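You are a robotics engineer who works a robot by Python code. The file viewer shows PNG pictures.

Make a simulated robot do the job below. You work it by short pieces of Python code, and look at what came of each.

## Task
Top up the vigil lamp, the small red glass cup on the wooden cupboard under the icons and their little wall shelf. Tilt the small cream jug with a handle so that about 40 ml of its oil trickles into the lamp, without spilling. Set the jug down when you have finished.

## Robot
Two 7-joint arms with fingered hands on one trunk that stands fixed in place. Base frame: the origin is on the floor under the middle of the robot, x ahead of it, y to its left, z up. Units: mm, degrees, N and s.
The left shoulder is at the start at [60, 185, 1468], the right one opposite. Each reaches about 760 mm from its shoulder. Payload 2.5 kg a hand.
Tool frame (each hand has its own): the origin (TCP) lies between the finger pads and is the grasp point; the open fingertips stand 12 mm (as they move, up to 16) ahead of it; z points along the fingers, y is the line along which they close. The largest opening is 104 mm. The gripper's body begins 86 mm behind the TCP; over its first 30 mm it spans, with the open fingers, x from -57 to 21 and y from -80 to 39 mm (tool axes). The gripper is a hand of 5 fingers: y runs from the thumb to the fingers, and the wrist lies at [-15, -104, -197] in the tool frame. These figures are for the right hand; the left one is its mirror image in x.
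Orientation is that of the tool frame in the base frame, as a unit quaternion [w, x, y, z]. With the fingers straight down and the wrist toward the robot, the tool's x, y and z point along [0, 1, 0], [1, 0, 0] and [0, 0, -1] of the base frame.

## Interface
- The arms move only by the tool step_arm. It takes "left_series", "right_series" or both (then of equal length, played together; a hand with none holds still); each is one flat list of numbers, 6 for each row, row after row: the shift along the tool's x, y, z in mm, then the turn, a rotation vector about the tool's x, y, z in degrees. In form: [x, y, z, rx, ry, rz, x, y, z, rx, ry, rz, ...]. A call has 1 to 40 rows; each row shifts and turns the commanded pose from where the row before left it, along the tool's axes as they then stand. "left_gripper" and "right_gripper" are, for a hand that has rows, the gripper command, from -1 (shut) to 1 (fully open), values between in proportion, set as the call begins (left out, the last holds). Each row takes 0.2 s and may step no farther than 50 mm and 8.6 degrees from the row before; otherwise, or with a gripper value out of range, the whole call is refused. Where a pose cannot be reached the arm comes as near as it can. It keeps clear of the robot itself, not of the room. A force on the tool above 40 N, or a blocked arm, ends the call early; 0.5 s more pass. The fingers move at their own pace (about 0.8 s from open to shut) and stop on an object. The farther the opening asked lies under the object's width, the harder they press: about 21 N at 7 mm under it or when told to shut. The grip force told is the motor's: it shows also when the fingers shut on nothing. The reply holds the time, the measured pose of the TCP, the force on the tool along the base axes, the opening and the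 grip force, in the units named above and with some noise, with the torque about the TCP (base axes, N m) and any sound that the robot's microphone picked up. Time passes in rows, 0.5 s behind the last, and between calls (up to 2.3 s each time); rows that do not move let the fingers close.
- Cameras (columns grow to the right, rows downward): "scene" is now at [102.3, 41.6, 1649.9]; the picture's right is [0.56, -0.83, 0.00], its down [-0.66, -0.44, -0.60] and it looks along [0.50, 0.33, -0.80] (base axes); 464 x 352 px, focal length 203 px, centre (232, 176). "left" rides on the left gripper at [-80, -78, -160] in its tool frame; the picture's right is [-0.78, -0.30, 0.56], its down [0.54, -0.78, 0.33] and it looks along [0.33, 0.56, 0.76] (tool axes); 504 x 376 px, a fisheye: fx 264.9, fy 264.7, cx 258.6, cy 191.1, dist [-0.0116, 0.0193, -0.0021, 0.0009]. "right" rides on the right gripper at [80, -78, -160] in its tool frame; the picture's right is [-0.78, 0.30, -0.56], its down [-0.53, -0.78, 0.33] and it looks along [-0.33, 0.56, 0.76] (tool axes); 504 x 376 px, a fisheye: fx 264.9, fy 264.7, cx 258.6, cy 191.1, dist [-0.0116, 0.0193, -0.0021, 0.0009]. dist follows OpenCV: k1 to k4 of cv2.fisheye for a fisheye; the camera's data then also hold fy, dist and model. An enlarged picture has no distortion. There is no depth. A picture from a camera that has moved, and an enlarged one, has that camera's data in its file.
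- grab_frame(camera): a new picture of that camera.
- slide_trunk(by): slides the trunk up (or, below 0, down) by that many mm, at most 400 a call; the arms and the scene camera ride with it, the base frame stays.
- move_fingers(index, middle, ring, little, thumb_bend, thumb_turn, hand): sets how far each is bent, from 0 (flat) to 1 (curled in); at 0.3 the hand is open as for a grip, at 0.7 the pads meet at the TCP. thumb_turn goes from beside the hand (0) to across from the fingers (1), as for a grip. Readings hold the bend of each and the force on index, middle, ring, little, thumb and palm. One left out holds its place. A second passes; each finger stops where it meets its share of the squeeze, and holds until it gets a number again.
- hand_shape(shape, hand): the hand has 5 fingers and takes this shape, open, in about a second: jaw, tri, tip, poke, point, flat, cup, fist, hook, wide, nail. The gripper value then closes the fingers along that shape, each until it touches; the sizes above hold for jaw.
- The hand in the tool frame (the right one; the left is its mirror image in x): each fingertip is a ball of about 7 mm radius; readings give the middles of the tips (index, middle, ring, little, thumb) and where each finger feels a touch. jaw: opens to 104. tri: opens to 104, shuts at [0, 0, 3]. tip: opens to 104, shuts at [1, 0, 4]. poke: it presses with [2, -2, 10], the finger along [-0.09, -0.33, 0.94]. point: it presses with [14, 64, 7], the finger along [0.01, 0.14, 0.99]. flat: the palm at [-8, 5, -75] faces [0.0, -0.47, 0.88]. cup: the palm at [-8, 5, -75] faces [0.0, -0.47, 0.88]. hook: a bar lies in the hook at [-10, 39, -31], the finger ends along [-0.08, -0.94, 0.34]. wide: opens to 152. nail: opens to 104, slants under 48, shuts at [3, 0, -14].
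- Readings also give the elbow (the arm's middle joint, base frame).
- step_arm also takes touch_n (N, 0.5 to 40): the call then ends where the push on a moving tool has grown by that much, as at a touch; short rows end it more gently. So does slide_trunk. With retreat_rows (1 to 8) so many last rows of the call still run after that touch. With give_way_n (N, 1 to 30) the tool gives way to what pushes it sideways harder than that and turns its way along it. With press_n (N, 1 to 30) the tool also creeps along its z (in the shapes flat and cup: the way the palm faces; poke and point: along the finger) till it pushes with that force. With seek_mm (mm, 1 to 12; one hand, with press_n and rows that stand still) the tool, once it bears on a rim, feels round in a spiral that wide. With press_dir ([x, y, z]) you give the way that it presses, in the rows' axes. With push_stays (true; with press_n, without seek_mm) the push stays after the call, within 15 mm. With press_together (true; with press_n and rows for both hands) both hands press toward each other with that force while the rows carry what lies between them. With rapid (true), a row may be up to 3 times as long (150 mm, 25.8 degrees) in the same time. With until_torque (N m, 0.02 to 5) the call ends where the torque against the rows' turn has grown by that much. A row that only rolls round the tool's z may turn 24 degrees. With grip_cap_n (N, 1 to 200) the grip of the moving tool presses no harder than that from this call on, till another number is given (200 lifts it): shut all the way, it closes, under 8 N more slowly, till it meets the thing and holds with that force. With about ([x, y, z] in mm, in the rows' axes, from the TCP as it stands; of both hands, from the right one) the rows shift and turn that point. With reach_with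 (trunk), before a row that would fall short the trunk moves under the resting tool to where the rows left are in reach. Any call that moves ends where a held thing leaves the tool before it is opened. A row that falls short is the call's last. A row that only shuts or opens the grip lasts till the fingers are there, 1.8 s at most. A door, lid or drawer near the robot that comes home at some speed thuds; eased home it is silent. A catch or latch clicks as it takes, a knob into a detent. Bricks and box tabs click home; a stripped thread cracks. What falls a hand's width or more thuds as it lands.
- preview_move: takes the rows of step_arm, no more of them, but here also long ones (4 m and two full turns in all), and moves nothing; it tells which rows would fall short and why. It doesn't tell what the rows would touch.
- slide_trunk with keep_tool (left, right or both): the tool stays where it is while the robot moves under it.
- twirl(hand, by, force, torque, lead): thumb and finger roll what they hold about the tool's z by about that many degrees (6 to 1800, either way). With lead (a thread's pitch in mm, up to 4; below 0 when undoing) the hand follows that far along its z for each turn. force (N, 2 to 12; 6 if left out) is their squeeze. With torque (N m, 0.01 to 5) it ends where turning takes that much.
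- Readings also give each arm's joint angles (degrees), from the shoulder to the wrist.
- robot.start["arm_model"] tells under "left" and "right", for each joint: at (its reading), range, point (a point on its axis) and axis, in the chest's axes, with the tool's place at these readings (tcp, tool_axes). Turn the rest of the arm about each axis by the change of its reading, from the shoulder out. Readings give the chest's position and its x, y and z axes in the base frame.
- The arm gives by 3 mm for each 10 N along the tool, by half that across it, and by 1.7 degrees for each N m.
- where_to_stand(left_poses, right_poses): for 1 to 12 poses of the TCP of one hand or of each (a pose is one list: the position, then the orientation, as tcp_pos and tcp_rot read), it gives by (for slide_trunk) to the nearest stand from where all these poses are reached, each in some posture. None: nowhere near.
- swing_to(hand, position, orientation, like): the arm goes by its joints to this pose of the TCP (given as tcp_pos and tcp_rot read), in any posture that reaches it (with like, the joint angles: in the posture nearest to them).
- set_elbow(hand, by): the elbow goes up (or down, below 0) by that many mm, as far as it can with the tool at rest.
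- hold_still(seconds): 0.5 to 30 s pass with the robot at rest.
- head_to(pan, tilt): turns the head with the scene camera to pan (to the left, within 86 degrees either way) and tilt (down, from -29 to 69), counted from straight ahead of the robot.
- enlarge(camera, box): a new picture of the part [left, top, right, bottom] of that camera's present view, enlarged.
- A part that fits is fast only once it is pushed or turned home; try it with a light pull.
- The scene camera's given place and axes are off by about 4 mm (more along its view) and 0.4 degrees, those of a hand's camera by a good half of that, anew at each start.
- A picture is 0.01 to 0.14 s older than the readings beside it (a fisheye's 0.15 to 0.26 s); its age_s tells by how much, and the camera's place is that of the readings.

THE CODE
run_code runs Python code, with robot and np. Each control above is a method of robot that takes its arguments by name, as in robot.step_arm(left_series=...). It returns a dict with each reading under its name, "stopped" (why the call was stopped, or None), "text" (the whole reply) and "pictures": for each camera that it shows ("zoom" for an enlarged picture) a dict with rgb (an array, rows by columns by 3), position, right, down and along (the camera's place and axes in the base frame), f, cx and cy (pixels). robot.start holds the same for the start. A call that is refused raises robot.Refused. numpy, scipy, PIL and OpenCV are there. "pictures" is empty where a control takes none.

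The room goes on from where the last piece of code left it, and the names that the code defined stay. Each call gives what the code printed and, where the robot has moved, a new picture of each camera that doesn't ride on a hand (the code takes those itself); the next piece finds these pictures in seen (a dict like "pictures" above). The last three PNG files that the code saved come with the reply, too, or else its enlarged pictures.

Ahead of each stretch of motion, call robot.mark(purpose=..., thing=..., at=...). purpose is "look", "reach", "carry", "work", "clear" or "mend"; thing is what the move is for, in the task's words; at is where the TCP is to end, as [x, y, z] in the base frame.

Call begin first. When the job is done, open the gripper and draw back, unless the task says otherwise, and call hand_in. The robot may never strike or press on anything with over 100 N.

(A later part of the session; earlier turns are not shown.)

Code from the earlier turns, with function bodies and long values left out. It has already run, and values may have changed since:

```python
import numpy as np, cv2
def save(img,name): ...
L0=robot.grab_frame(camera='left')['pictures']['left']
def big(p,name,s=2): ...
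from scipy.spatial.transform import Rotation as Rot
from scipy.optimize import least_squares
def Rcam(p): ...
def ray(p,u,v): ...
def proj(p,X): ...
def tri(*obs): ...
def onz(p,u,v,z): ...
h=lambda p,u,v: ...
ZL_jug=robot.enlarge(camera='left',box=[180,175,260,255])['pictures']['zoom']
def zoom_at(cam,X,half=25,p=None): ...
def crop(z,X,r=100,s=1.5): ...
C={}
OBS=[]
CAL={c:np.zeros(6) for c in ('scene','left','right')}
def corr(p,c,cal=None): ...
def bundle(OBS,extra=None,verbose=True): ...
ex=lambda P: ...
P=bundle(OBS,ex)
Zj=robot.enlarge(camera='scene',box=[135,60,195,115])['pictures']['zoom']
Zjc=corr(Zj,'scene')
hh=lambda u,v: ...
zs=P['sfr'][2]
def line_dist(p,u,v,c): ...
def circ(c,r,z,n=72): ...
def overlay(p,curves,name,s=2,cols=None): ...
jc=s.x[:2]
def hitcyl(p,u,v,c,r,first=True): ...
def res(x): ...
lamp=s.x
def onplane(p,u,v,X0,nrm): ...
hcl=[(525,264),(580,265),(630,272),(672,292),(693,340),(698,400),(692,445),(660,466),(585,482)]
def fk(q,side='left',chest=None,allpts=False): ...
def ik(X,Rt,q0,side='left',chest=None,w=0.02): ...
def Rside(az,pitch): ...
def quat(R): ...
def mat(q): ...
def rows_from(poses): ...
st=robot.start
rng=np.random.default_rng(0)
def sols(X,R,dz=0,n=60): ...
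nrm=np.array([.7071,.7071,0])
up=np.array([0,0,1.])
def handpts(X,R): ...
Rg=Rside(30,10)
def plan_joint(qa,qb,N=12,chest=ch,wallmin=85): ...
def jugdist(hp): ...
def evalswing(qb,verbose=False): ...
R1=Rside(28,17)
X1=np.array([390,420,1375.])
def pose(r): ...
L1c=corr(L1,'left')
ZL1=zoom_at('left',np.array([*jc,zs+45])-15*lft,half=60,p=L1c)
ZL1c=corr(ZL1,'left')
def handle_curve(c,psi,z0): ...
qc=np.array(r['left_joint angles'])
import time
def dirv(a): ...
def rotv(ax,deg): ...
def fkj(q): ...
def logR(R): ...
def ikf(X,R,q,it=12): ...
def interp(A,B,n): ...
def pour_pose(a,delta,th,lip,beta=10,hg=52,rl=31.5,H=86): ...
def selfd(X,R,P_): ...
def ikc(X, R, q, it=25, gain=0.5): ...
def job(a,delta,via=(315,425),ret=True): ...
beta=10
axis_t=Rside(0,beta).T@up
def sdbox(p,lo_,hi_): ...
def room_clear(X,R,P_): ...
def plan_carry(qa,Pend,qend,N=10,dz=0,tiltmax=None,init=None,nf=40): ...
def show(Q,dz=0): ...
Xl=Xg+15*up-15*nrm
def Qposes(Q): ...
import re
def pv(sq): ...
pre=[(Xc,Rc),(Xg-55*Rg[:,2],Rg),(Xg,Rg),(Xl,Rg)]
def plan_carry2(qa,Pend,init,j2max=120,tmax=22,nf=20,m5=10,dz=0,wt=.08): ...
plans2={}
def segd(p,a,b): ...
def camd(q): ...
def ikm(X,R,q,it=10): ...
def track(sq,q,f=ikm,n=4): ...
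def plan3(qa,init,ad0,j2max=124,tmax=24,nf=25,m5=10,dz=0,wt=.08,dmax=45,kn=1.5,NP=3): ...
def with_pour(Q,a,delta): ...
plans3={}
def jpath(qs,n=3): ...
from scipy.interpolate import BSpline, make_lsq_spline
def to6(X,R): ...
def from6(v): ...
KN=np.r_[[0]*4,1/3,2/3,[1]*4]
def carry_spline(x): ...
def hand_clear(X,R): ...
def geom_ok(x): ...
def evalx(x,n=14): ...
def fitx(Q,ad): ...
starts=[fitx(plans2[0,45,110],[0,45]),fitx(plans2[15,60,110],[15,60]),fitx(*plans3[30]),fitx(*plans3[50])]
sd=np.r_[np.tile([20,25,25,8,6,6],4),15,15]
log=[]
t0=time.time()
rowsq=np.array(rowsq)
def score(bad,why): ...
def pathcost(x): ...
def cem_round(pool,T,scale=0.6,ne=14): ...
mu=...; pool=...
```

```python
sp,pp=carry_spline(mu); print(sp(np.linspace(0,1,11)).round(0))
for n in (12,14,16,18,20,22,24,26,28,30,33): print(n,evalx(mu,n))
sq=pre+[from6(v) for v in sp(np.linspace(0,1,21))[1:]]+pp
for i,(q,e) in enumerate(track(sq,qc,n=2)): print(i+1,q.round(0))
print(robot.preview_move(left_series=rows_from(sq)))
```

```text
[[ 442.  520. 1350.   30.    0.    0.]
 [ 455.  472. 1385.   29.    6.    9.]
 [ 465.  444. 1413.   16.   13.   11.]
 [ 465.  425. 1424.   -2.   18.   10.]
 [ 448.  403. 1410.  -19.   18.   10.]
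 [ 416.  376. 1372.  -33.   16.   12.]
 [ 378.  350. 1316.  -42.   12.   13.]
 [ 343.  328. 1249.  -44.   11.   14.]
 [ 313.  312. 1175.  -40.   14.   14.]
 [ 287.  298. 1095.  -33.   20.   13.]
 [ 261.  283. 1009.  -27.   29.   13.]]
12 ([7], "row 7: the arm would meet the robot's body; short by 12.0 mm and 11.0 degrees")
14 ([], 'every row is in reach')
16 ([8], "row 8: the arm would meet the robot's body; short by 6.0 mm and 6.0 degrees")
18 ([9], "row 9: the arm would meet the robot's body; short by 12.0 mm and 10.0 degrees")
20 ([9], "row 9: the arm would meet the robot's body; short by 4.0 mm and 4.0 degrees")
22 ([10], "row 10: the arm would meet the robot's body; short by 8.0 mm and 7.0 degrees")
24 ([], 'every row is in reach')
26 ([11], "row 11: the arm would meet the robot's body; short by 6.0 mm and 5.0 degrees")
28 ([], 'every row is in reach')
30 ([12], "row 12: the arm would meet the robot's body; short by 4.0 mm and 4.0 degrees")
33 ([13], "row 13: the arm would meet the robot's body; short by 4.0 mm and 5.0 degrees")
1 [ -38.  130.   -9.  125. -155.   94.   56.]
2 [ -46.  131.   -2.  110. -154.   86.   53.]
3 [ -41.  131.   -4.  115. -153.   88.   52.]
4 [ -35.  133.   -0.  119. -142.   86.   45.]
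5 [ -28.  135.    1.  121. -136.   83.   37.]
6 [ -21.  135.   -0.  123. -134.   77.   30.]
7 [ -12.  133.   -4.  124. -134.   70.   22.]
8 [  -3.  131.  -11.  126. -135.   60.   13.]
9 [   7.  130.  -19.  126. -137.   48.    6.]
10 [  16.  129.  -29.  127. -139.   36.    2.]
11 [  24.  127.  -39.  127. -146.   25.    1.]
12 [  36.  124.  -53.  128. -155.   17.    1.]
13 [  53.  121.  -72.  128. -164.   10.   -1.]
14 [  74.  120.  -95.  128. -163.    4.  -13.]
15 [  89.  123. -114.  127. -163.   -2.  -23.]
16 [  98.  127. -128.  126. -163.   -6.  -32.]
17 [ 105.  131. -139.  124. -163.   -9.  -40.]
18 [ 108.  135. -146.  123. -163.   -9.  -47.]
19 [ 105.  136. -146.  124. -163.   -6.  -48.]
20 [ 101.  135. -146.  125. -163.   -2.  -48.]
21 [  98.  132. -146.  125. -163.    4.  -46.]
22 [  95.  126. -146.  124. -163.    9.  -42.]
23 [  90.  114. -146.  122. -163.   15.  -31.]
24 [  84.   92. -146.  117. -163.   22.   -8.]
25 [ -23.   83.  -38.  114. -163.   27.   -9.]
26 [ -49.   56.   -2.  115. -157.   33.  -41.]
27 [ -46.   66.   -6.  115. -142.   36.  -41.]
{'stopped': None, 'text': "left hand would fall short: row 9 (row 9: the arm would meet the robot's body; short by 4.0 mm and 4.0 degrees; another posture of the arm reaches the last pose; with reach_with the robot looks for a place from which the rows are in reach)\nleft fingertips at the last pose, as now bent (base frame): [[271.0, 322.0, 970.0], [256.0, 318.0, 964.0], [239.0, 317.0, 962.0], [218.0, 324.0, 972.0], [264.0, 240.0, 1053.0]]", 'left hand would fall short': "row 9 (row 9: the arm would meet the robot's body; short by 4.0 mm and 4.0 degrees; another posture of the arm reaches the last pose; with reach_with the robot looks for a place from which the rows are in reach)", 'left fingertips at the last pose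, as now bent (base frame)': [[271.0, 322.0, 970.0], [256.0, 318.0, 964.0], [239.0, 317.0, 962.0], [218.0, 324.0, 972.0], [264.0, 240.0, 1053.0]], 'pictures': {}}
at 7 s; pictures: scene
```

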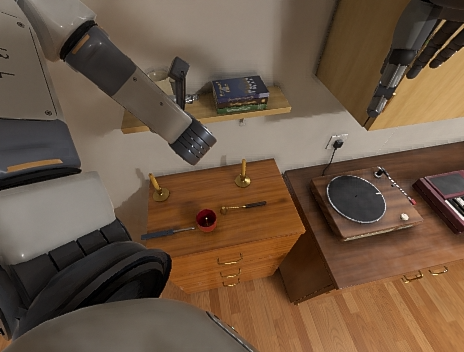

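```python
for k in ('bookfl','bookbl'):
    C[k,'L1']=crop(zoom_at('left',P[k],half=40,p=L1c),P[k],r=75,s=2)
save(np.hstack([C['bookfl','L1']['rgb'],C['bookbl','L1']['rgb']]),'a.png')
rimL1=[(462,97),(490,86),(540,96),(600,130),(680,200),(735,275),(760,330),(767,375),(757,405)]
silL1=[(385,198),(300,275),(185,385),(620,490),(530,560),(455,622)]
rimS=[(400,141),(470,151),(510,175),(519,200),(225,225),(245,188),(300,158)]
silS=[(272,330),(300,420),(340,550),(532,300),(575,450),(592,512)]
def circ_res(p,u,v,c,r,z):
    pts=circ(c,r,z,721); uv=proj(p,pts); d=np.linalg.norm(uv-[u,v],axis=1); i=d.argmin(); 
    t=uv[(i+1)%720]-uv[i-1 if i else 719]; t/=np.linalg.norm(t); e=np.array([u,v])-uv[i]
    return (e[0]*t[1]-e[1]*t[0])*np.linalg.norm(pts[i]-p['position'])/p['f']
def fitjug(views,x0):
    def res(x):
        c=x[:2]; r=x[2]; zt=x[3]; rr=x[4]; out=[]
        for p,rim,sil,w in views:
            out+=[w*circ_res(p,*hh(*uv),c,rr,zt) for uv in rim]+[w*(line_dist(p,*hh(*uv),c)-r) for uv in sil]
        return out
    return least_squares(res,x0,diff_step=1e-5)
s=fitjug([(ZL1c,rimL1,silL1,1),(Zjc,rimS,silS,.7)],[*jc,29,zs+86,31.5]); print(s.x,s.fun.round(1))
jc2=s.x[:2]
for uv in [(150,170),(245,318),(570,822),(680,1000)]:
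    X=onz(ZL1c,*hh(*uv),zs); print('wall',X.round(1),(X[:2]-jc2)@nrm[:2])
hL=[(652,460),(715,600),(730,665),(705,720),(620,765),(565,782),(510,760),(423,645)]
for psi in (-62,-58,-54):
    e=dirv(psi); nr=dirv(psi+90); X0_=np.array([*jc2,zs])
    print(psi,'L1',[(round((X-X0_)@e),round(X[2]-zs)) for X in [onplane(ZL1c,*hh(*uv),X0_,nr) for uv in hL]])
    print(psi,'S ',[(round((X-X0_)@e),round(X[2]-zs)) for X in [onplane(Zjc,*hh(*uv),X0_,nr) for uv in hcl]])
e=dirv(-58); nr=dirv(32)
print('inner loop',[(round((X-X0_)@e),round(X[2]-zs)) for X in [onplane(ZL1c,*hh(*uv),X0_,nr) for uv in [(630,495),(680,600),(692,660),(675,700),(610,738),(560,748),(525,725),(452,635)]]])
```

```text
[ 458.92493936  539.08742343   29.81208936 1364.18283833   32.10488268] [-0.2 -0.1  0.   0.  -0.4 -0.6 -0.7 -0.7 -0.4 -0.5  0.1  0.2 -0.   0.1  0.7  0.8  1.   0.9  0.1  0.2  0.1  0.4 -0.4 -0.   0.7 -1.  -0.2 -0. ]
wall [ 419.7  610.4 1282.7] 22.685936711133948
wall [ 445.5  585.1 1282.7] 23.05265861576094
wall [ 523.   509.7 1282.7] 24.52572911006313
wall [ 545.9  485.8 1282.7] 23.806953364120567
-62 L1 [(32, 71), (55, 70), (64, 68), (69, 60), (67, 44), (65, 34), (57, 26), (34, 18)]
-62 S  [(32, 70), (44, 70), (55, 69), (64, 65), (67, 54), (65, 39), (61, 28), (52, 22), (33, 17)]
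-58 L1 [(31, 70), (54, 68), (63, 65), (67, 57), (66, 41), (63, 30), (56, 23), (33, 17)]
-58 S  [(31, 69), (43, 69), (54, 67), (63, 63), (65, 51), (63, 37), (60, 25), (51, 20), (32, 15)]
-54 L1 [(31, 69), (53, 66), (62, 63), (66, 55), (65, 38), (62, 27), (55, 20), (32, 15)]
-54 S  [(30, 68), (42, 67), (53, 65), (62, 60), (64, 49), (62, 34), (59, 23), (50, 18), (31, 14)]
inner loop [(34, 64), (51, 63), (59, 60), (62, 54), (62, 41), (59, 32), (53, 28), (34, 23)]
at 7 s; pictures: a.png
```

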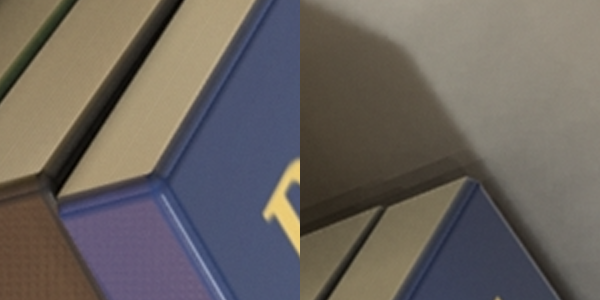

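```python
OBS+= [('bookfl','left',C['bookfl','L1'],162,174),('bookbl','left',C['bookbl','L1'],172,177)]
H2=lambda l:[hh(*uv) for uv in l]
JV=[dict(cam='left',p=ZL1,rim=H2(rimL1),sil=H2(silL1),base=H2([(137,490),(160,570),(220,645),(290,685)]),wall=H2([(150,170),(245,318),(570,822),(680,1000)]),inner=H2([(480,210),(520,285),(590,355),(660,398)]),w=1/.4),
    dict(cam='scene',p=Zj,rim=H2(rimS),sil=H2(silS),base=H2([(400,613),(460,621),(520,609)]),wall=H2([(0,545),(325,510),(928,438)]),inner=H2([(310,277),(380,272),(440,257)]),w=1/.6),
    dict(cam='left',p=ZL_jug,rim=[],sil=[(200,155),(250,175)],base=[(330,225),(337,270),(325,310)],wall=[],inner=[(167,165),(168,200),(160,235),(152,253)],w=1/.5)]
def circ_res(p,u,v,c,r,z):
    # signed distance (mm) of the ray from the circle
    o,d=ray(p,u,v); X=o+d*(z-o[2])/d[2]; a=np.arctan2(X[1]-c[1],X[0]-c[0])
    for _ in range(4):
        Y=np.array([c[0]+r*np.cos(a),c[1]+r*np.sin(a),z]); T=r*np.array([-np.sin(a),np.cos(a),0])
        e=(Y-o)-((Y-o)@d)*d; Tp=T-(T@d)*d; a-=np.clip((e@Tp)/(Tp@Tp),-.3,.3)
    n=np.cross(Tp,d); return (e@n)/np.linalg.norm(n)
def bundle2(OBS,JV,j0):
    names=sorted(set(o[0] for o in OBS)); idx={n:i for i,n in enumerate(names)}
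    X0=np.array([tri(*[(corr(o[2],o[1]),o[3],o[4]) for o in OBS if o[0]==n])[0] for n in names]); cams=['scene','left','right']
    sig={'scene':np.array([3,3,5,.3,.3,.3]),'left':np.array([1.8,1.8,3,.2,.2,.2]),'right':np.array([1.8,1.8,3,.2,.2,.2])}; nj=len(j0)
    def res(x):
        cal={c:x[6*i:6*i+6] for i,c in enumerate(cams)}; j=x[18:18+nj]; X=x[18+nj:].reshape(-1,3); r=[]
        for n,c,p,u,v in OBS:
            o,d=ray(corr(p,c,cal[c]),u,v); e=X[idx[n]]-o; r+=list(np.cross(e,d)/(0.25+0.0005*np.linalg.norm(e)))
        for c in cams: r+=list(cal[c]/sig[c])
        Pn={n:X[idx[n]] for n in names}; r+=ex(Pn); z0=Pn['sfr'][2]
        for V in JV:
            p=corr(V['p'],V['cam'],cal[V['cam']]); w=V['w']
            r+=[w*circ_res(p,*uv,j[:2],j[4],z0+j[3]-.5) for uv in V['rim']]+[w*(line_dist(p,*uv,j[:2])-j[2]) for uv in V['sil']]
            r+=[w*circ_res(p,*uv,j[:2],j[5],z0+1) for uv in V['base']]+[w*circ_res(p,*uv,j[:2],j[4]-1.5,z0+j[3]) for uv in V['inner']]
            r+=[w*.5*(onz(p,*uv,z0)@dirv(j[7])-j[6]) for uv in V['wall']]
        r.append((j[2]-j[5]-2.5)/1.5)
        return np.array(r)
    s=least_squares(res,np.r_[np.concatenate([CAL[c] for c in cams]),j0,X0.ravel()],loss='soft_l1',f_scale=2)
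    sdv=np.sqrt(np.diag(np.linalg.inv(s.jac.T@s.jac)))
    for i,c in enumerate(cams): CAL[c]=s.x[6*i:6*i+6]; print(c,CAL[c].round(2),sdv[6*i:6*i+6].round(2))
    j=s.x[18:18+nj]; print('jug',j.round(1),sdv[18:18+nj].round(1),'cost',s.cost)
    Pn={n:s.x[18+nj:].reshape(-1,3)[idx[n]] for n in names}
    for n in ('sfr','cfr','wick','bookfl'): print(n,Pn[n].round(1),sdv[18+nj+3*idx[n]:21+nj+3*idx[n]].round(1))
    print('wall gap from jug axis',j[6]-np.r_[j[:2],0]@dirv(j[7]))
    return j,Pn
J,P=bundle2(OBS,JV,np.array([452,531,29,86,31.5,26.5,726,45.]))
zs=P['sfr'][2]; ZL1c=corr(ZL1,'left'); Zjc=corr(Zj,'scene'); X0_=np.array([*J[:2],zs])
for psi in (-62,-58,-54):
    e=dirv(psi); nr=dirv(psi+90)
    print(psi,'L1',[(round((X-X0_)@e),round(X[2]-zs)) for X in [onplane(ZL1c,*hh(*uv),X0_,nr) for uv in hL]])
    print(psi,'S ',[(round((X-X0_)@e),round(X[2]-zs)) for X in [onplane(Zjc,*hh(*uv),X0_,nr) for uv in hcl]])
overlay(ZL1c,[circ(J,J[5],zs+1),circ(J,J[4],zs+J[3])],'a.png')
```

```text
scene [-1.24  0.22  2.56  0.43 -0.47  0.15] [1.49 1.66 1.89 0.14 0.11 0.13]
left [-0.23 -1.38  0.7   0.05 -0.2  -0.23] [0.81 0.98 1.66 0.1  0.11 0.13]
right [ 0.35  0.63  0.67 -0.25  0.1   0.11] [1.36 1.15 1.37 0.14 0.11 0.11]
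jug [453.  530.   28.8  86.   31.3  26.7 727.4  45.4] [1.1 1.8 0.2 0.8 0.3 0.7 2.3 0.3] cost 23.173507271532113
sfr [ 649.3  198.7 1284.2] [2.3 1.2 2.2]
cfr [505.5 -14.2 907.8] [2.7 1.8 5.1]
wick [316.1 306.2 969.5] [1.4 1.4 4.6]
bookfl [ 498.7  360.5 1335.5] [1.6 1.3 2. ]
wall gap from jug axis 31.971825680171605
-62 L1 [(31, 76), (53, 75), (61, 72), (66, 65), (64, 49), (62, 39), (55, 32), (32, 25)]
-62 S  [(31, 75), (44, 75), (55, 74), (63, 70), (66, 59), (64, 45), (60, 34), (51, 28), (32, 23)]
-58 L1 [(30, 74), (52, 73), (60, 70), (64, 62), (63, 46), (61, 36), (54, 29), (31, 23)]
-58 S  [(30, 74), (43, 74), (53, 72), (62, 68), (64, 57), (63, 42), (59, 31), (50, 26), (31, 21)]
-54 L1 [(29, 73), (51, 71), (59, 67), (63, 59), (62, 43), (60, 33), (53, 26), (30, 21)]
-54 S  [(30, 73), (42, 72), (52, 70), (61, 65), (63, 54), (61, 40), (58, 29), (49, 24), (31, 20)]
at 7 s; pictures: a.png
```

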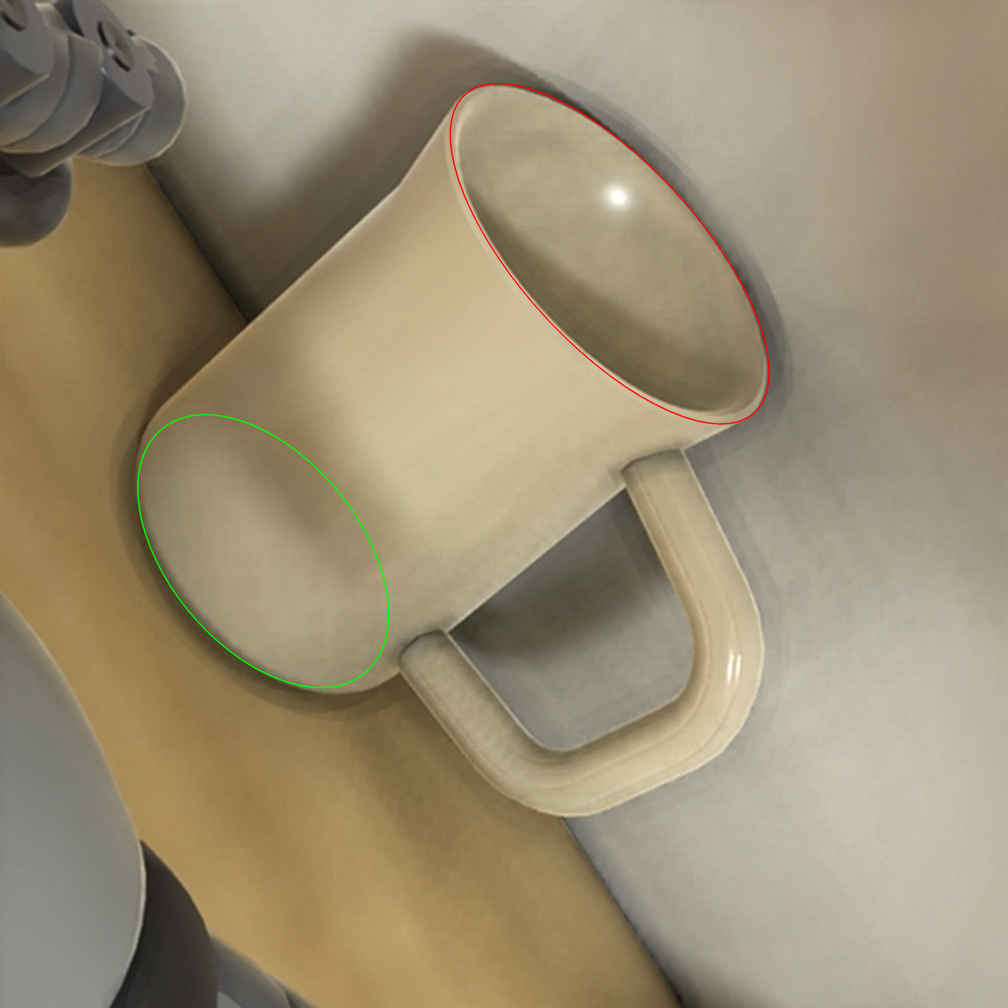

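```python
jc=J[:2].copy(); jr=J[2]; jH=J[3]; jrr=J[4]; WALL=J[6]
beta=13; hg=51; axis_t=Rside(0,beta).T@up
Rg=Rside(30,beta); Xg=np.array([*jc,zs+hg])-3*dirv(30)
Xp=Xg-45*dirv(30)+5*up
cmd=(X1.copy(),R1.copy())
def ease(n): 
    s=np.linspace(0,1,n+1)[1:]; return 0.75*(3*s**2-2*s**3)+0.25*s
def slerp(A,B,s): return A@Rot.from_rotvec(logR(A.T@B)*s).as_matrix()
def go(poses,check=True,**kw):
    global cmd,last
    rows=rows_from([cmd]+poses)
    if check:
        tx=robot.preview_move(left_series=rows)['text'].split('\n')[0]
        if 'fall short' in tx: print('NOT RUN:',tx); return None
    r=robot.step_arm(left_series=rows,**kw); last=r
    if r['stopped']: print('STOPPED',r['stopped']); cmd=pose(r)
    else: cmd=poses[-1]
    X,R=pose(r); print('err',(X-cmd[0]).round(1),np.degrees(logR(R@cmd[1].T)).round(2))
    print('\n'.join(l for l in r['text'].split('\n') if not l.startswith('right') and not l.startswith('chest axes') and not l.startswith('head')))
    return r
Pc=Xp-30*dirv(30)+8*up
path=[((1-s)**2*cmd[0]+2*s*(1-s)*Pc+s*s*Xp,slerp(cmd[1],Rg,s)) for s in ease(7)]
robot.mark(purpose='reach',thing='small cream jug',at=[float(v) for v in Xg])
r=go(path,left_gripper=0.35)
print('surrogate',track([(X1,R1)]+path,qc,n=2)[-1][0].round(1))
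L2=robot.grab_frame(camera='left')['pictures']['left']; L2c=corr(L2,'left')
ZL2=zoom_at('left',np.array([*jc,zs+45])-25*dirv(50),half=105,p=L2c); ZL2c=corr(ZL2,'left')
overlay(ZL2c,[circ(J,J[5],zs+1),circ(J,J[4],zs+J[3]),handle_curve(jc,-59,zs)],'a.png')
```

```text
err [0.6 0.5 0.1] [-0.   0.2  0.1]
t: 8.5
left_tcp_pos: [412.0, 506.5, 1340.3]
left_tcp_rot: [0.6, -0.203, 0.757, 0.162]
left_wrist_force: [-0.4, -0.4, -0.3]
left_moment: [-0.03, 0.03, 0.0]
left_width: 69.3
left_grip_force: 0.0
left_shape: jaw
left_bend: [0.43, 0.43, 0.43, 0.44, 0.43, 0.99]
left_finger forces: [0.1, 0.0, 0.0, 0.0, 0.0, 0.1]
left_fingertips: [[-5.7, 42.4, 4.3], [11.6, 42.0, 3.6], [26.9, 42.7, 0.3], [42.6, 44.1, -13.2], [-0.4, -43.1, 3.4]]
left_joint angles: [-38.0, 130.1, -8.0, 123.2, -152.7, 90.9, 53.1]
left_elbow: [181.0, 391.1, 1593.2]
left joints allow a turn about the tool's z of: [50.0, -50.0]
trunk travel left (down, up): [-863.0, 77.0]
chest position: [0.5, -0.7, 1469.8]
surrogate [ -37.1  129.9   -8.4  123.5 -152.8   90.9   52.8]
at 8 s; pictures: scene, a.png
```

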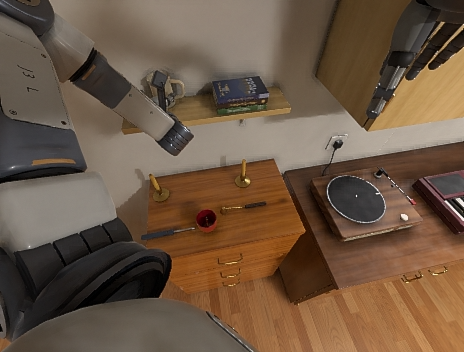

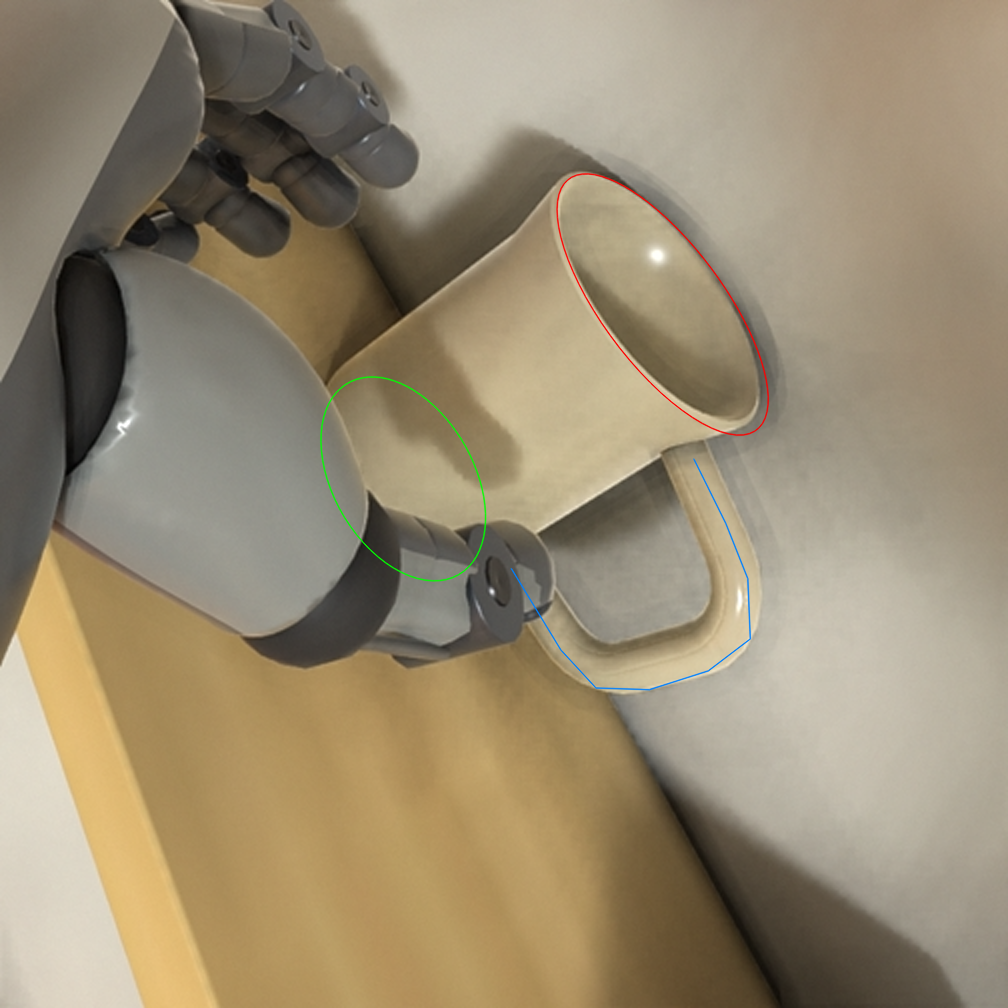

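```python
big(ZL2,'b.png')
JV.append(dict(cam='left',p=ZL2,rim=H2([(565,180),(590,173),(640,193),(700,255),(745,330),(763,390),(757,418)]),sil=H2([(500,247),(420,308),(345,366),(650,461),(560,516)]),base=[],wall=H2([(358,230),(398,312),(612,700),(780,1000)]),inner=H2([(580,268),(620,340),(680,400)]),w=1/.35))
J,P=bundle2(OBS,JV,J)
zs=P['sfr'][2]; ZL1c=corr(ZL1,'left'); ZL2c=corr(ZL2,'left'); Zjc=corr(Zj,'scene'); X0_=np.array([*J[:2],zs])
Xn,Rn=pose(r)
hL2=[(685,450),(730,550),(738,600),(715,640),(650,662),(605,668),(570,645),(545,610)]
for psi in (-62,-58,-54,-50):
    e=dirv(psi); nr=dirv(psi+90)
    for nm,p,l in (('L2',ZL2c,hL2),('L1',ZL1c,hL),('S ',Zjc,hcl)): print(psi,nm,[(round((X-X0_)@e),round(X[2]-zs)) for X in [onplane(p,*hh(*uv),X0_,nr) for uv in l]])
for nm,uv,x in (('IP disc',(497,582),-9),('IP outer',(520,630),-9),('IP outer low',(410,665),8),('tip',(553,580),0),('index tip',(388,157),-5.7),('index DIP',(366,92),-14)):
    X=onplane(ZL2c,*hh(*uv),Xn+Rn[:,0]*x,Rn[:,0]); print(nm,(Rn.T@(X-Xn)).round(1))
tips=Xn+np.array(r['left_fingertips'])@Rn.T; print(((proj(ZL2c,tips)+.5)*2-.5).round(0))
print('jug axis in tool at hg',(Rn.T@(X0_+up*hg-Xn)).round(1))
```

```text
scene [-0.4   1.91  0.46  0.52 -0.4  -0.02] [1.46 1.57 1.74 0.13 0.11 0.12]
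left [-0.12  0.   -0.22  0.22 -0.25 -0.39] [0.74 0.85 1.57 0.08 0.08 0.12]
right [ 1.53  0.57  0.39 -0.09  0.27  0.09] [1.39 1.13 1.22 0.12 0.11 0.11]
jug [454.3 532.   29.   86.5  31.6  27.3 729.3  45.5] [0.9 1.4 0.2 0.8 0.2 0.7 1.9 0.3] cost 47.584319833259094
sfr [ 653.6  198.3 1282.6] [1.8 1.  1.9]
cfr [509.8 -17.3 903.2] [2.2 1.6 4.5]
wick [318.3 306.  963.8] [1.2 1.3 4. ]
bookfl [ 500.6  360.8 1334.3] [1.4 1.1 1.9]
wall gap from jug axis 31.431443244274647
-62 L2 [(31, 75), (51, 75), (59, 72), (63, 64), (62, 49), (60, 38), (53, 32), (45, 29)]
-62 L1 [(31, 76), (54, 75), (62, 73), (67, 65), (65, 49), (63, 39), (56, 32), (33, 24)]
-62 S  [(32, 75), (44, 76), (55, 75), (64, 71), (66, 60), (65, 45), (61, 34), (52, 28), (33, 23)]
-58 L2 [(30, 74), (50, 73), (58, 70), (63, 62), (62, 46), (59, 35), (53, 29), (44, 26)]
-58 L1 [(31, 75), (52, 73), (61, 70), (65, 62), (64, 46), (62, 36), (54, 29), (32, 23)]
-58 S  [(31, 74), (43, 74), (54, 73), (62, 68), (65, 57), (63, 43), (60, 31), (51, 26), (32, 21)]
-54 L2 [(30, 73), (50, 72), (58, 68), (63, 59), (61, 43), (59, 32), (52, 26), (44, 24)]
-54 L1 [(30, 74), (51, 71), (60, 68), (64, 60), (63, 43), (61, 33), (53, 26), (31, 21)]
-54 S  [(30, 73), (42, 73), (53, 71), (61, 66), (64, 55), (62, 40), (58, 29), (50, 24), (31, 20)]
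-50 L2 [(29, 72), (50, 70), (58, 66), (63, 57), (62, 40), (59, 29), (52, 24), (44, 21)]
-50 L1 [(29, 73), (51, 69), (59, 65), (64, 57), (62, 40), (60, 30), (53, 23), (30, 19)]
-50 S  [(30, 72), (42, 71), (52, 69), (60, 64), (63, 52), (61, 38), (58, 26), (49, 22), (31, 19)]
IP disc [ -9.  -49.  -17.2]
IP outer [ -9.  -56.  -15.1]
IP outer low [  8.  -54.9 -19.9]
tip [ -0.  -44.7  23.1]
index tip [-5.7 45.3  6.6]
index DIP [-14.   49.5 -10.9]
[[386. 164.]
 [325. 205.]
 [264. 233.]
 [171. 246.]
 [501. 568.]]
jug axis in tool at hg [-4.7  0.8 49.6]
at 8 s; pictures: b.png
```

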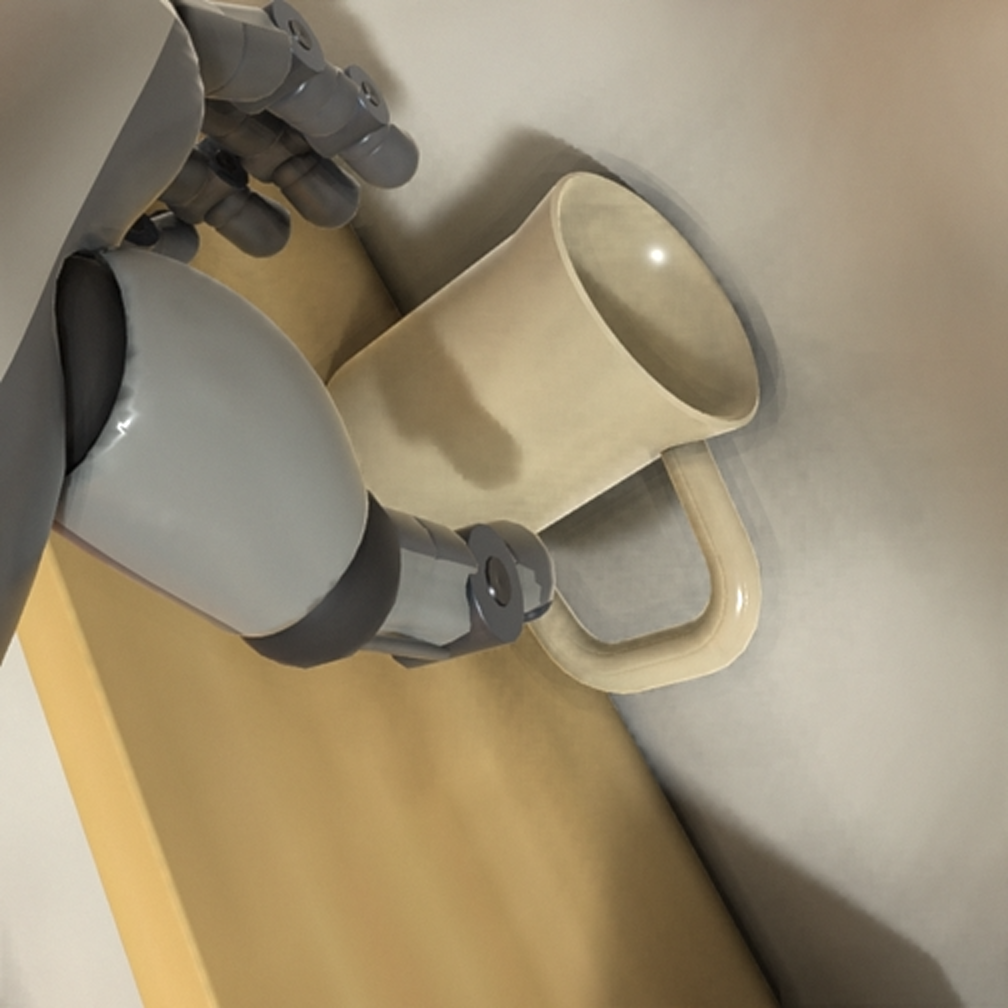

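```python
jc=J[:2].copy(); jr=J[2]; jH=J[3]; jrr=J[4]; WALL=J[6]
Xg=np.array([*jc,zs+hg+.5])-2*dirv(30)+0.7*dirv(120)-np.array([.4,.4,0])
print(Xg)
A=cmd[0].copy(); Pc=Xg-22*dirv(30)
path=[((1-s)**2*A+2*s*(1-s)*Pc+s*s*Xg,Rg) for s in np.linspace(0,1,8)[1:]]
r=go(path,touch_n=4)
L3=robot.grab_frame(camera='left')['pictures']['left']; L3c=corr(L3,'left')
ZL3=zoom_at('left',np.array([*jc,zs+50])-8*dirv(120),half=110,p=L3c); ZL3c=corr(ZL3,'left')
overlay(ZL3c,[circ(J,J[4],zs+J[3])],'a.png')
```

```text
[ 451.78728129  531.20098863 1334.05176382]
err [-1.2 -0.9  0.6] [-0.02  0.19 -0.06]
t: 10.9
left_tcp_pos: [450.6, 530.3, 1334.7]
left_tcp_rot: [0.6, -0.202, 0.757, 0.161]
left_wrist_force: [-0.2, 0.1, -0.3]
left_moment: [-0.03, 0.01, -0.02]
left_width: 69.3
left_grip_force: 0.1
left_shape: jaw
left_bend: [0.43, 0.43, 0.43, 0.44, 0.43, 0.99]
left_finger forces: [0.1, 0.1, 0.0, 0.0, 0.0, 0.0]
left_fingertips: [[-5.7, 42.4, 4.3], [11.6, 42.0, 3.6], [26.9, 42.7, 0.3], [42.6, 44.1, -13.2], [-0.4, -43.1, 3.4]]
left_joint angles: [-44.4, 130.6, -2.7, 110.9, -151.5, 83.7, 49.2]
left_elbow: [198.6, 390.6, 1578.7]
left joints allow a turn about the tool's z of: [50.0, -110.0]
trunk travel left (down, up): [-863.0, 77.0]
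chest position: [0.4, -0.7, 1469.8]
at 11 s; pictures: scene, a.png
```

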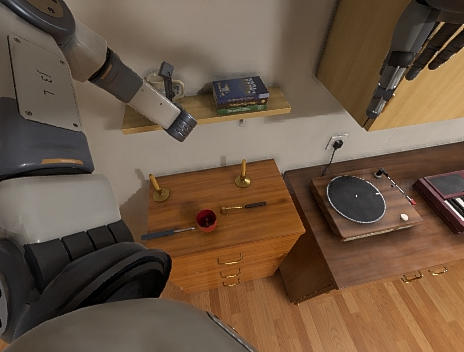

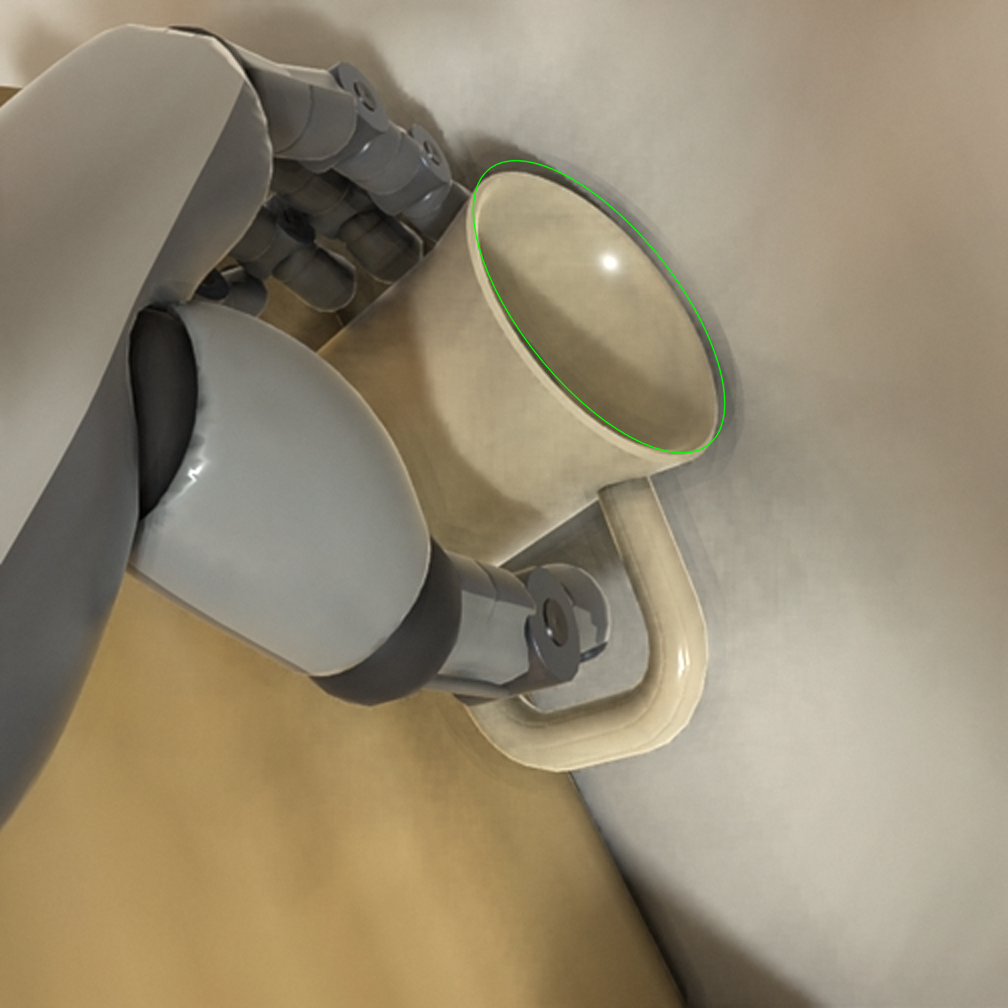

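```python
r=robot.move_fingers(index=0.7,middle=0.7,ring=0.7,thumb_bend=0.7,hand='left'); last=r
def brief(r): print('\n'.join(l for l in r['text'].split('\n') if not l.startswith('right') and not l.startswith('chest axes') and not l.startswith('head')))
brief(r)
L4=robot.grab_frame(camera='left')['pictures']['left']; L4c=corr(L4,'left')
ZL4=zoom_at('left',np.array([*jc,zs+50])-8*dirv(120),half=110,p=L4c); ZL4c=corr(ZL4,'left')
overlay(ZL4c,[circ(J,J[4],zs+J[3])],'a.png')
```

```text
t: 12.0
left_tcp_pos: [451.1, 528.6, 1336.8]
left_tcp_rot: [0.6, -0.202, 0.757, 0.164]
left_wrist_force: [-2.1, -3.7, 3.3]
left_mean force: [-1.53, -1.73, 1.41]
left_moment: [0.13, 0.08, 0.02]
left_width: 51.7
left_grip_force: 14.2
left_shape: fingers
left_bend: [0.45, 0.44, 0.47, 0.44, 0.64, 1.0]
left_finger forces: [3.7, 4.8, 4.9, 0.0, 15.2, 0.0]
left_fingertips: [[-9.7, 36.8, 6.0], [14.1, 36.5, 9.2], [33.1, 34.6, 4.5], [44.7, 43.2, -13.4], [-1.1, -28.9, 6.5]]
left_touch: [[-9.8, 31.6, 4.2], [14.1, 31.7, 8.8], [33.2, 31.0, 5.7], -, [-1.3, -24.7, 6.1]]
left_joint angles: [-44.2, 130.7, -2.8, 111.3, -151.4, 84.0, 49.1]
left_elbow: [195.2, 391.1, 1582.5]
trunk travel left (down, up): [-863.0, 77.0]
chest position: [-1.3, -0.8, 1468.8]
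at 12 s; pictures: scene, a.png
```

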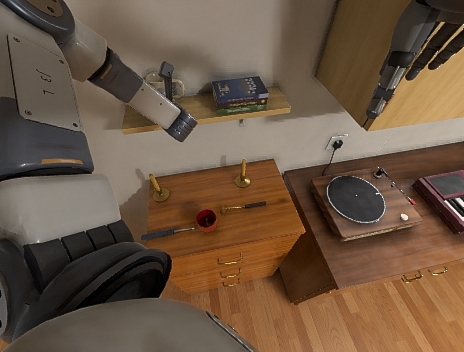

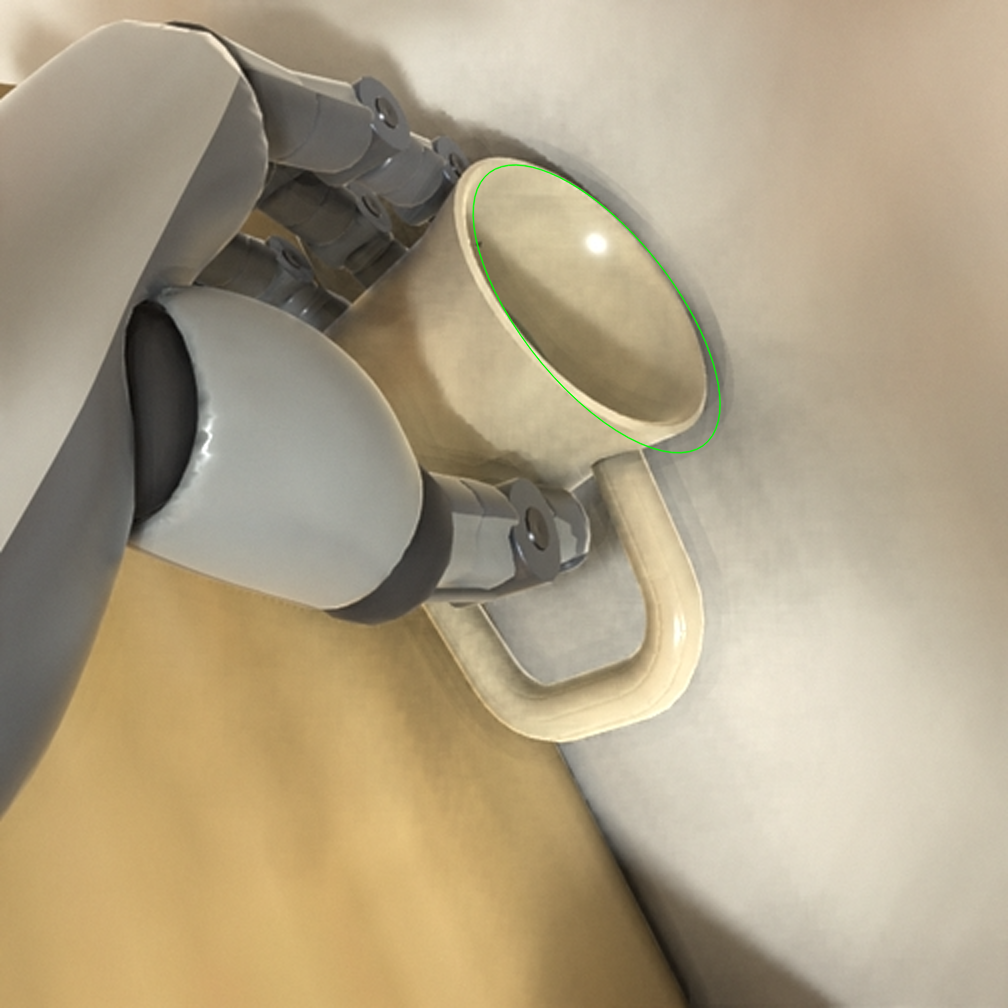

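```python
Xl=Xg+16*up-18*nrm
robot.mark(purpose='carry',thing='small cream jug',at=[270.,290.,1060.])
path=[(Xg+(Xl-Xg)*s,Rg) for s in (0.15,0.45,0.8,1)]
r=go(path)
L5=robot.grab_frame(camera='left')['pictures']['left']; L5c=corr(L5,'left')
JBOX=[215,100,435,320]
ZL5=robot.enlarge(camera='left',box=JBOX)['pictures']['zoom']; ZL5c=corr(ZL5,'left'); big(ZL5,'a.png'); big(L5,'b.png')
```

```text
err [-0.4  0.6 -0.5] [-0.13  0.33  0.03]
t: 13.3
left_tcp_pos: [438.7, 519.1, 1349.6]
left_tcp_rot: [0.599, -0.203, 0.758, 0.161]
left_wrist_force: [0.6, 0.2, -1.5]
left_moment: [-0.01, -0.01, -0.01]
left_width: 51.7
left_grip_force: 14.1
left_shape: fingers
left_bend: [0.44, 0.45, 0.47, 0.44, 0.64, 1.0]
left_finger forces: [4.2, 5.2, 4.9, 0.1, 14.3, 0.0]
left_fingertips: [[-8.6, 37.9, 7.4], [14.1, 36.5, 9.2], [34.3, 34.9, 3.8], [44.7, 43.2, -13.4], [0.0, -28.7, 6.1]]
left_touch: [[-10.6, 32.6, 4.0], [13.7, 32.0, 9.1], [33.5, 30.8, 5.4], -, [-0.5, -24.0, 5.3]]
left_joint angles: [-38.5, 130.7, -5.4, 116.6, -150.8, 86.0, 48.5]
left_elbow: [183.3, 390.7, 1594.2]
left joints allow a turn about the tool's z of: [50.0, -80.0]
trunk travel left (down, up): [-863.0, 77.0]
chest position: [-1.1, -0.3, 1469.2]
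at 13 s; pictures: scene, a.png, b.png
```

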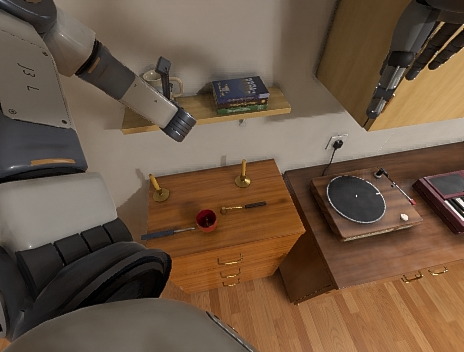

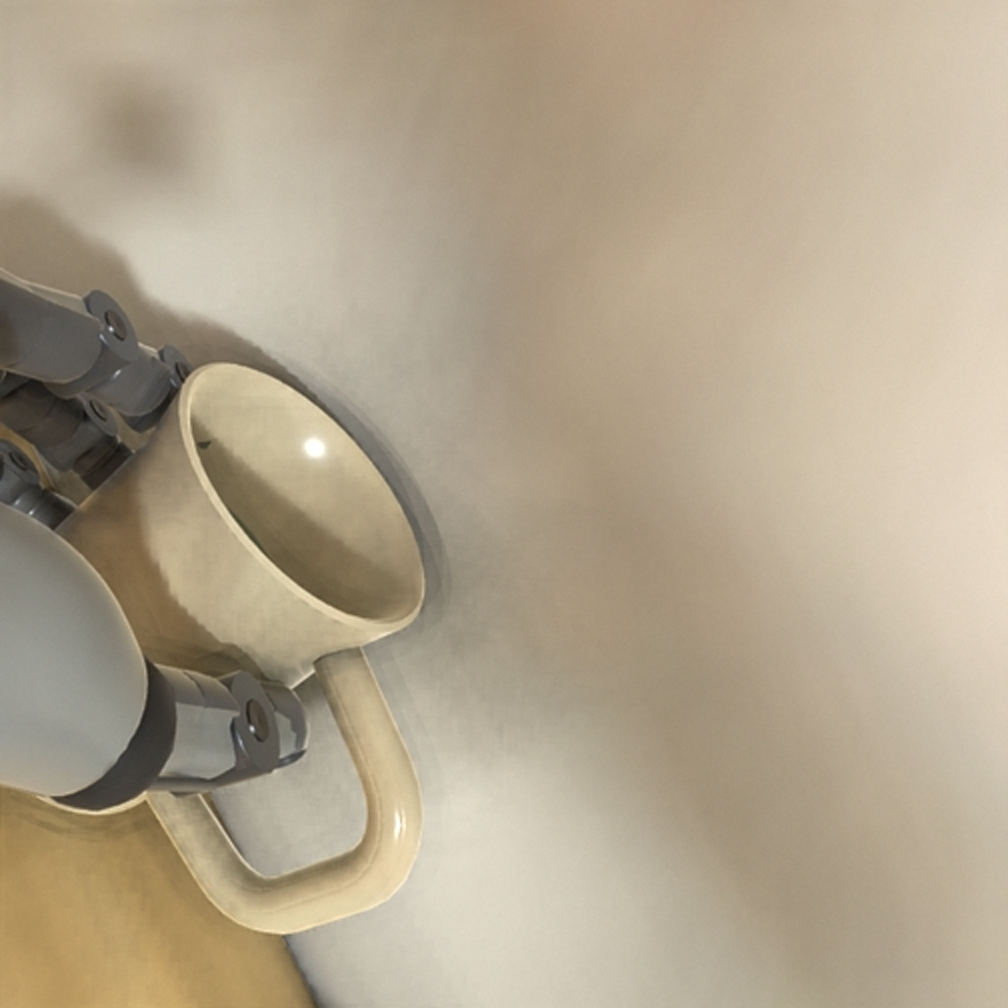

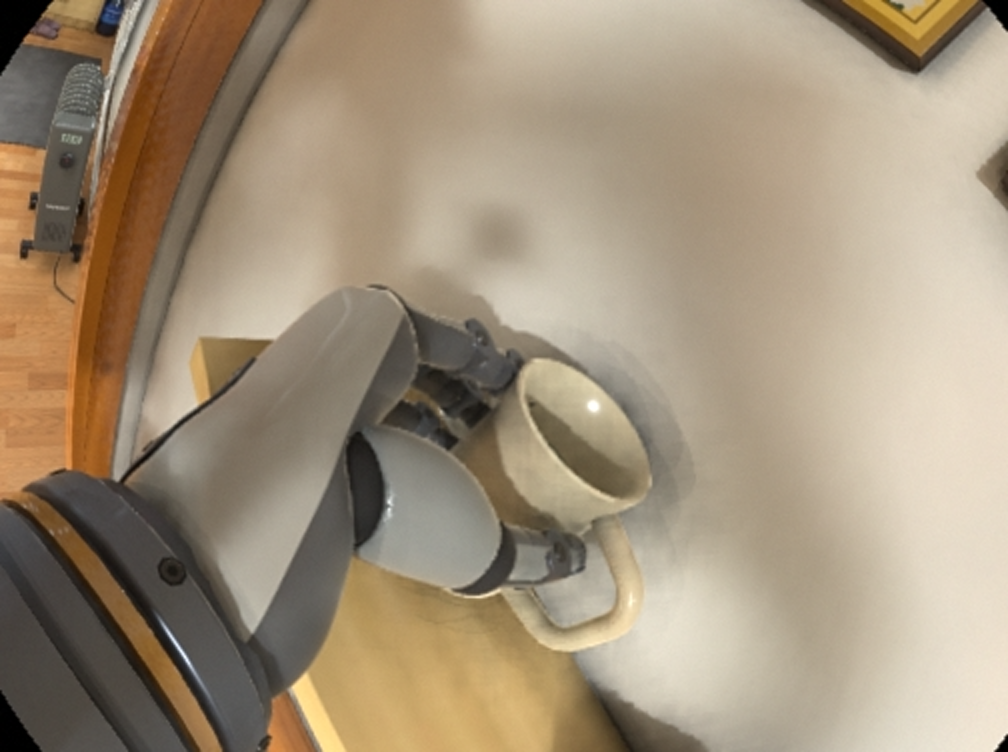

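```python
from scipy.ndimage import map_coordinates, gaussian_filter
def toolcam(z,r_):
    # picture with its camera expressed in the tool frame (nominal mount + calibration)
    q=dict(z); q['position']=np.array([-80.,-78,-160]); q['right'],q['down'],q['along']=TOOLR.T; return corr(q,'left')
# mount axes from many readings
Rs_=[mat(rr['left_tcp_rot']).T@Rcam(pp_) for rr,pp_ in ((st,L0),(r,L5))]
print([ (mat(rr['left_tcp_rot']).T@(pp_['position']-np.array(rr['left_tcp_pos']))).round(1) for rr,pp_ in ((st,L0),(r,L5))])
TOOLR=Rot.from_matrix(Rs_).mean().as_matrix(); print(TOOLR.T.round(3))
def jframe(x):
    # x: rim centre (3), tilt (2) relative to nominal axis; columns: forward, left, axis in tool frame
    B=Rside(0,beta).T; return x[:3],B@Rot.from_rotvec(np.radians([x[3],x[4],0])).as_matrix()
def ring(c,B,rad,h=0,ang=None):
    a=np.radians(np.linspace(0,360,121) if ang is None else ang); return c+np.c_[rad*np.cos(a),rad*np.sin(a),np.full(len(a),h)]@B.T
RT,TUBE=30.3,1.0
def rimfit(p,x0,verbose=True,win=(10,5,3)):
    g=gaussian_filter(p['rgb'].astype(float),(0.8,0.8,0)); x=np.array(x0,float)
    ang=np.arange(0,360,5.)
    for w in win:
        c,B=jframe(x); Pw=ring(c,B,RT,0,ang); uv=proj(p,Pw); t=proj(p,ring(c,B,RT,0,ang+1))-uv; t/=np.linalg.norm(t,axis=1)[:,None]
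        n=np.c_[t[:,1],-t[:,0]]; n*=np.sign(((uv-uv.mean(0))*n).sum(1))[:,None]
        sc=p['f']/((Pw-p['position'])@Rcam(p)[:,2]); camj=B.T@(p['position']-c); ca=np.degrees(np.arctan2(camj[1],camj[0]))
        da=np.abs((ang-ca+180)%360-180); side=np.where(da>95,1,np.where(da<65,-1,0)); obs=[]
        for i in np.where(side!=0)[0]:
            s=np.arange(-w,w+.01,.25); c0=uv[i]+n[i]*side[i]*TUBE*sc[i]; pts=c0+s[:,None]*n[i]
            v=np.array([map_coordinates(g[:,:,k],[pts[:,1],pts[:,0]],order=1) for k in range(3)]); gr=np.gradient(v,axis=1)
            m=np.linalg.norm(gr,axis=0) if side[i]>0 else gr.sum(0); k=m.argmax()
            obs.append((ang[i],side[i],pts[k],n[i],sc[i]))
        A=np.array([o[0] for o in obs]); S=np.array([o[1] for o in obs]); U=np.array([o[2] for o in obs]); Nn=np.array([o[3] for o in obs]); Sc=np.array([o[4] for o in obs])
        def res(x):
            c,B=jframe(x); return ((proj(p,ring(c,B,RT,0,A))-U)*Nn).sum(1)/Sc+S*TUBE
        s=least_squares(res,x,loss='soft_l1',f_scale=.15); x=s.x
    if verbose: print('rim',x.round(2),'rms',np.sqrt(np.median(s.fun**2)).round(2))
    return x
def rim_init(p,pts,x0):
    def res(x):
        c,B=jframe(x); uv=proj(p,ring(c,B,RT,0,np.arange(0,360,.5))); return [np.linalg.norm(uv-q,axis=1).min() for q in pts]
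    return least_squares(res,x0,diff_step=1e-3).x
xj0=np.r_[Rside(0,beta).T@[2,1,34],0.1,0.1]
T3=toolcam(ZL3,None); T5=toolcam(ZL5,None); T4=toolcam(ZL4,None)
x3=rimfit(T3,rim_init(T3,H2([(472,215),(505,173),(600,215),(690,320),(717,410),(680,455),(600,420),(520,340)]),xj0),win=(5,3,2))
x4=rimfit(T4,rim_init(T4,H2([(460,205),(497,160),(590,200),(675,295),(705,385),(655,428),(580,395),(500,310)]),xj0),win=(5,3,2))
x5=rimfit(T5,rim_init(T5,H2([(185,410),(220,366),(320,422),(380,488),(422,590),(380,624),(300,594),(225,515)]),xj0),win=(5,3,2))
def jugcurves(x):
    c,B=jframe(x); return [ring(c,B,RT),ring(c,B,27,-84),np.array([c+B@[0,-a,b-85] for a,b in [(31, 75), (44, 75), (52, 74), (60, 70), (63, 60), (62, 46), (59, 35), (52, 28), (32, 23)]])]
save(np.hstack([overlay(T3,jugcurves(x3),None),overlay(T5,jugcurves(x5),None)]),'a.png')
```

```text
[array([ -80.9,  -77.7, -160.2]), array([ -80.2,  -79. , -160.3])]
[[-0.777 -0.296  0.556]
 [ 0.534 -0.777  0.333]
 [ 0.333  0.556  0.762]]
rim [-31.34   0.21  -4.32  -0.1   -0.25] rms 0.08
rim [-30.91   4.58  -2.78  -1.36  -1.29] rms 0.07
rim [-29.48   5.22  -1.22  -1.95  -0.95] rms 0.07
at 13 s; pictures: none, as the robot has not moved
```

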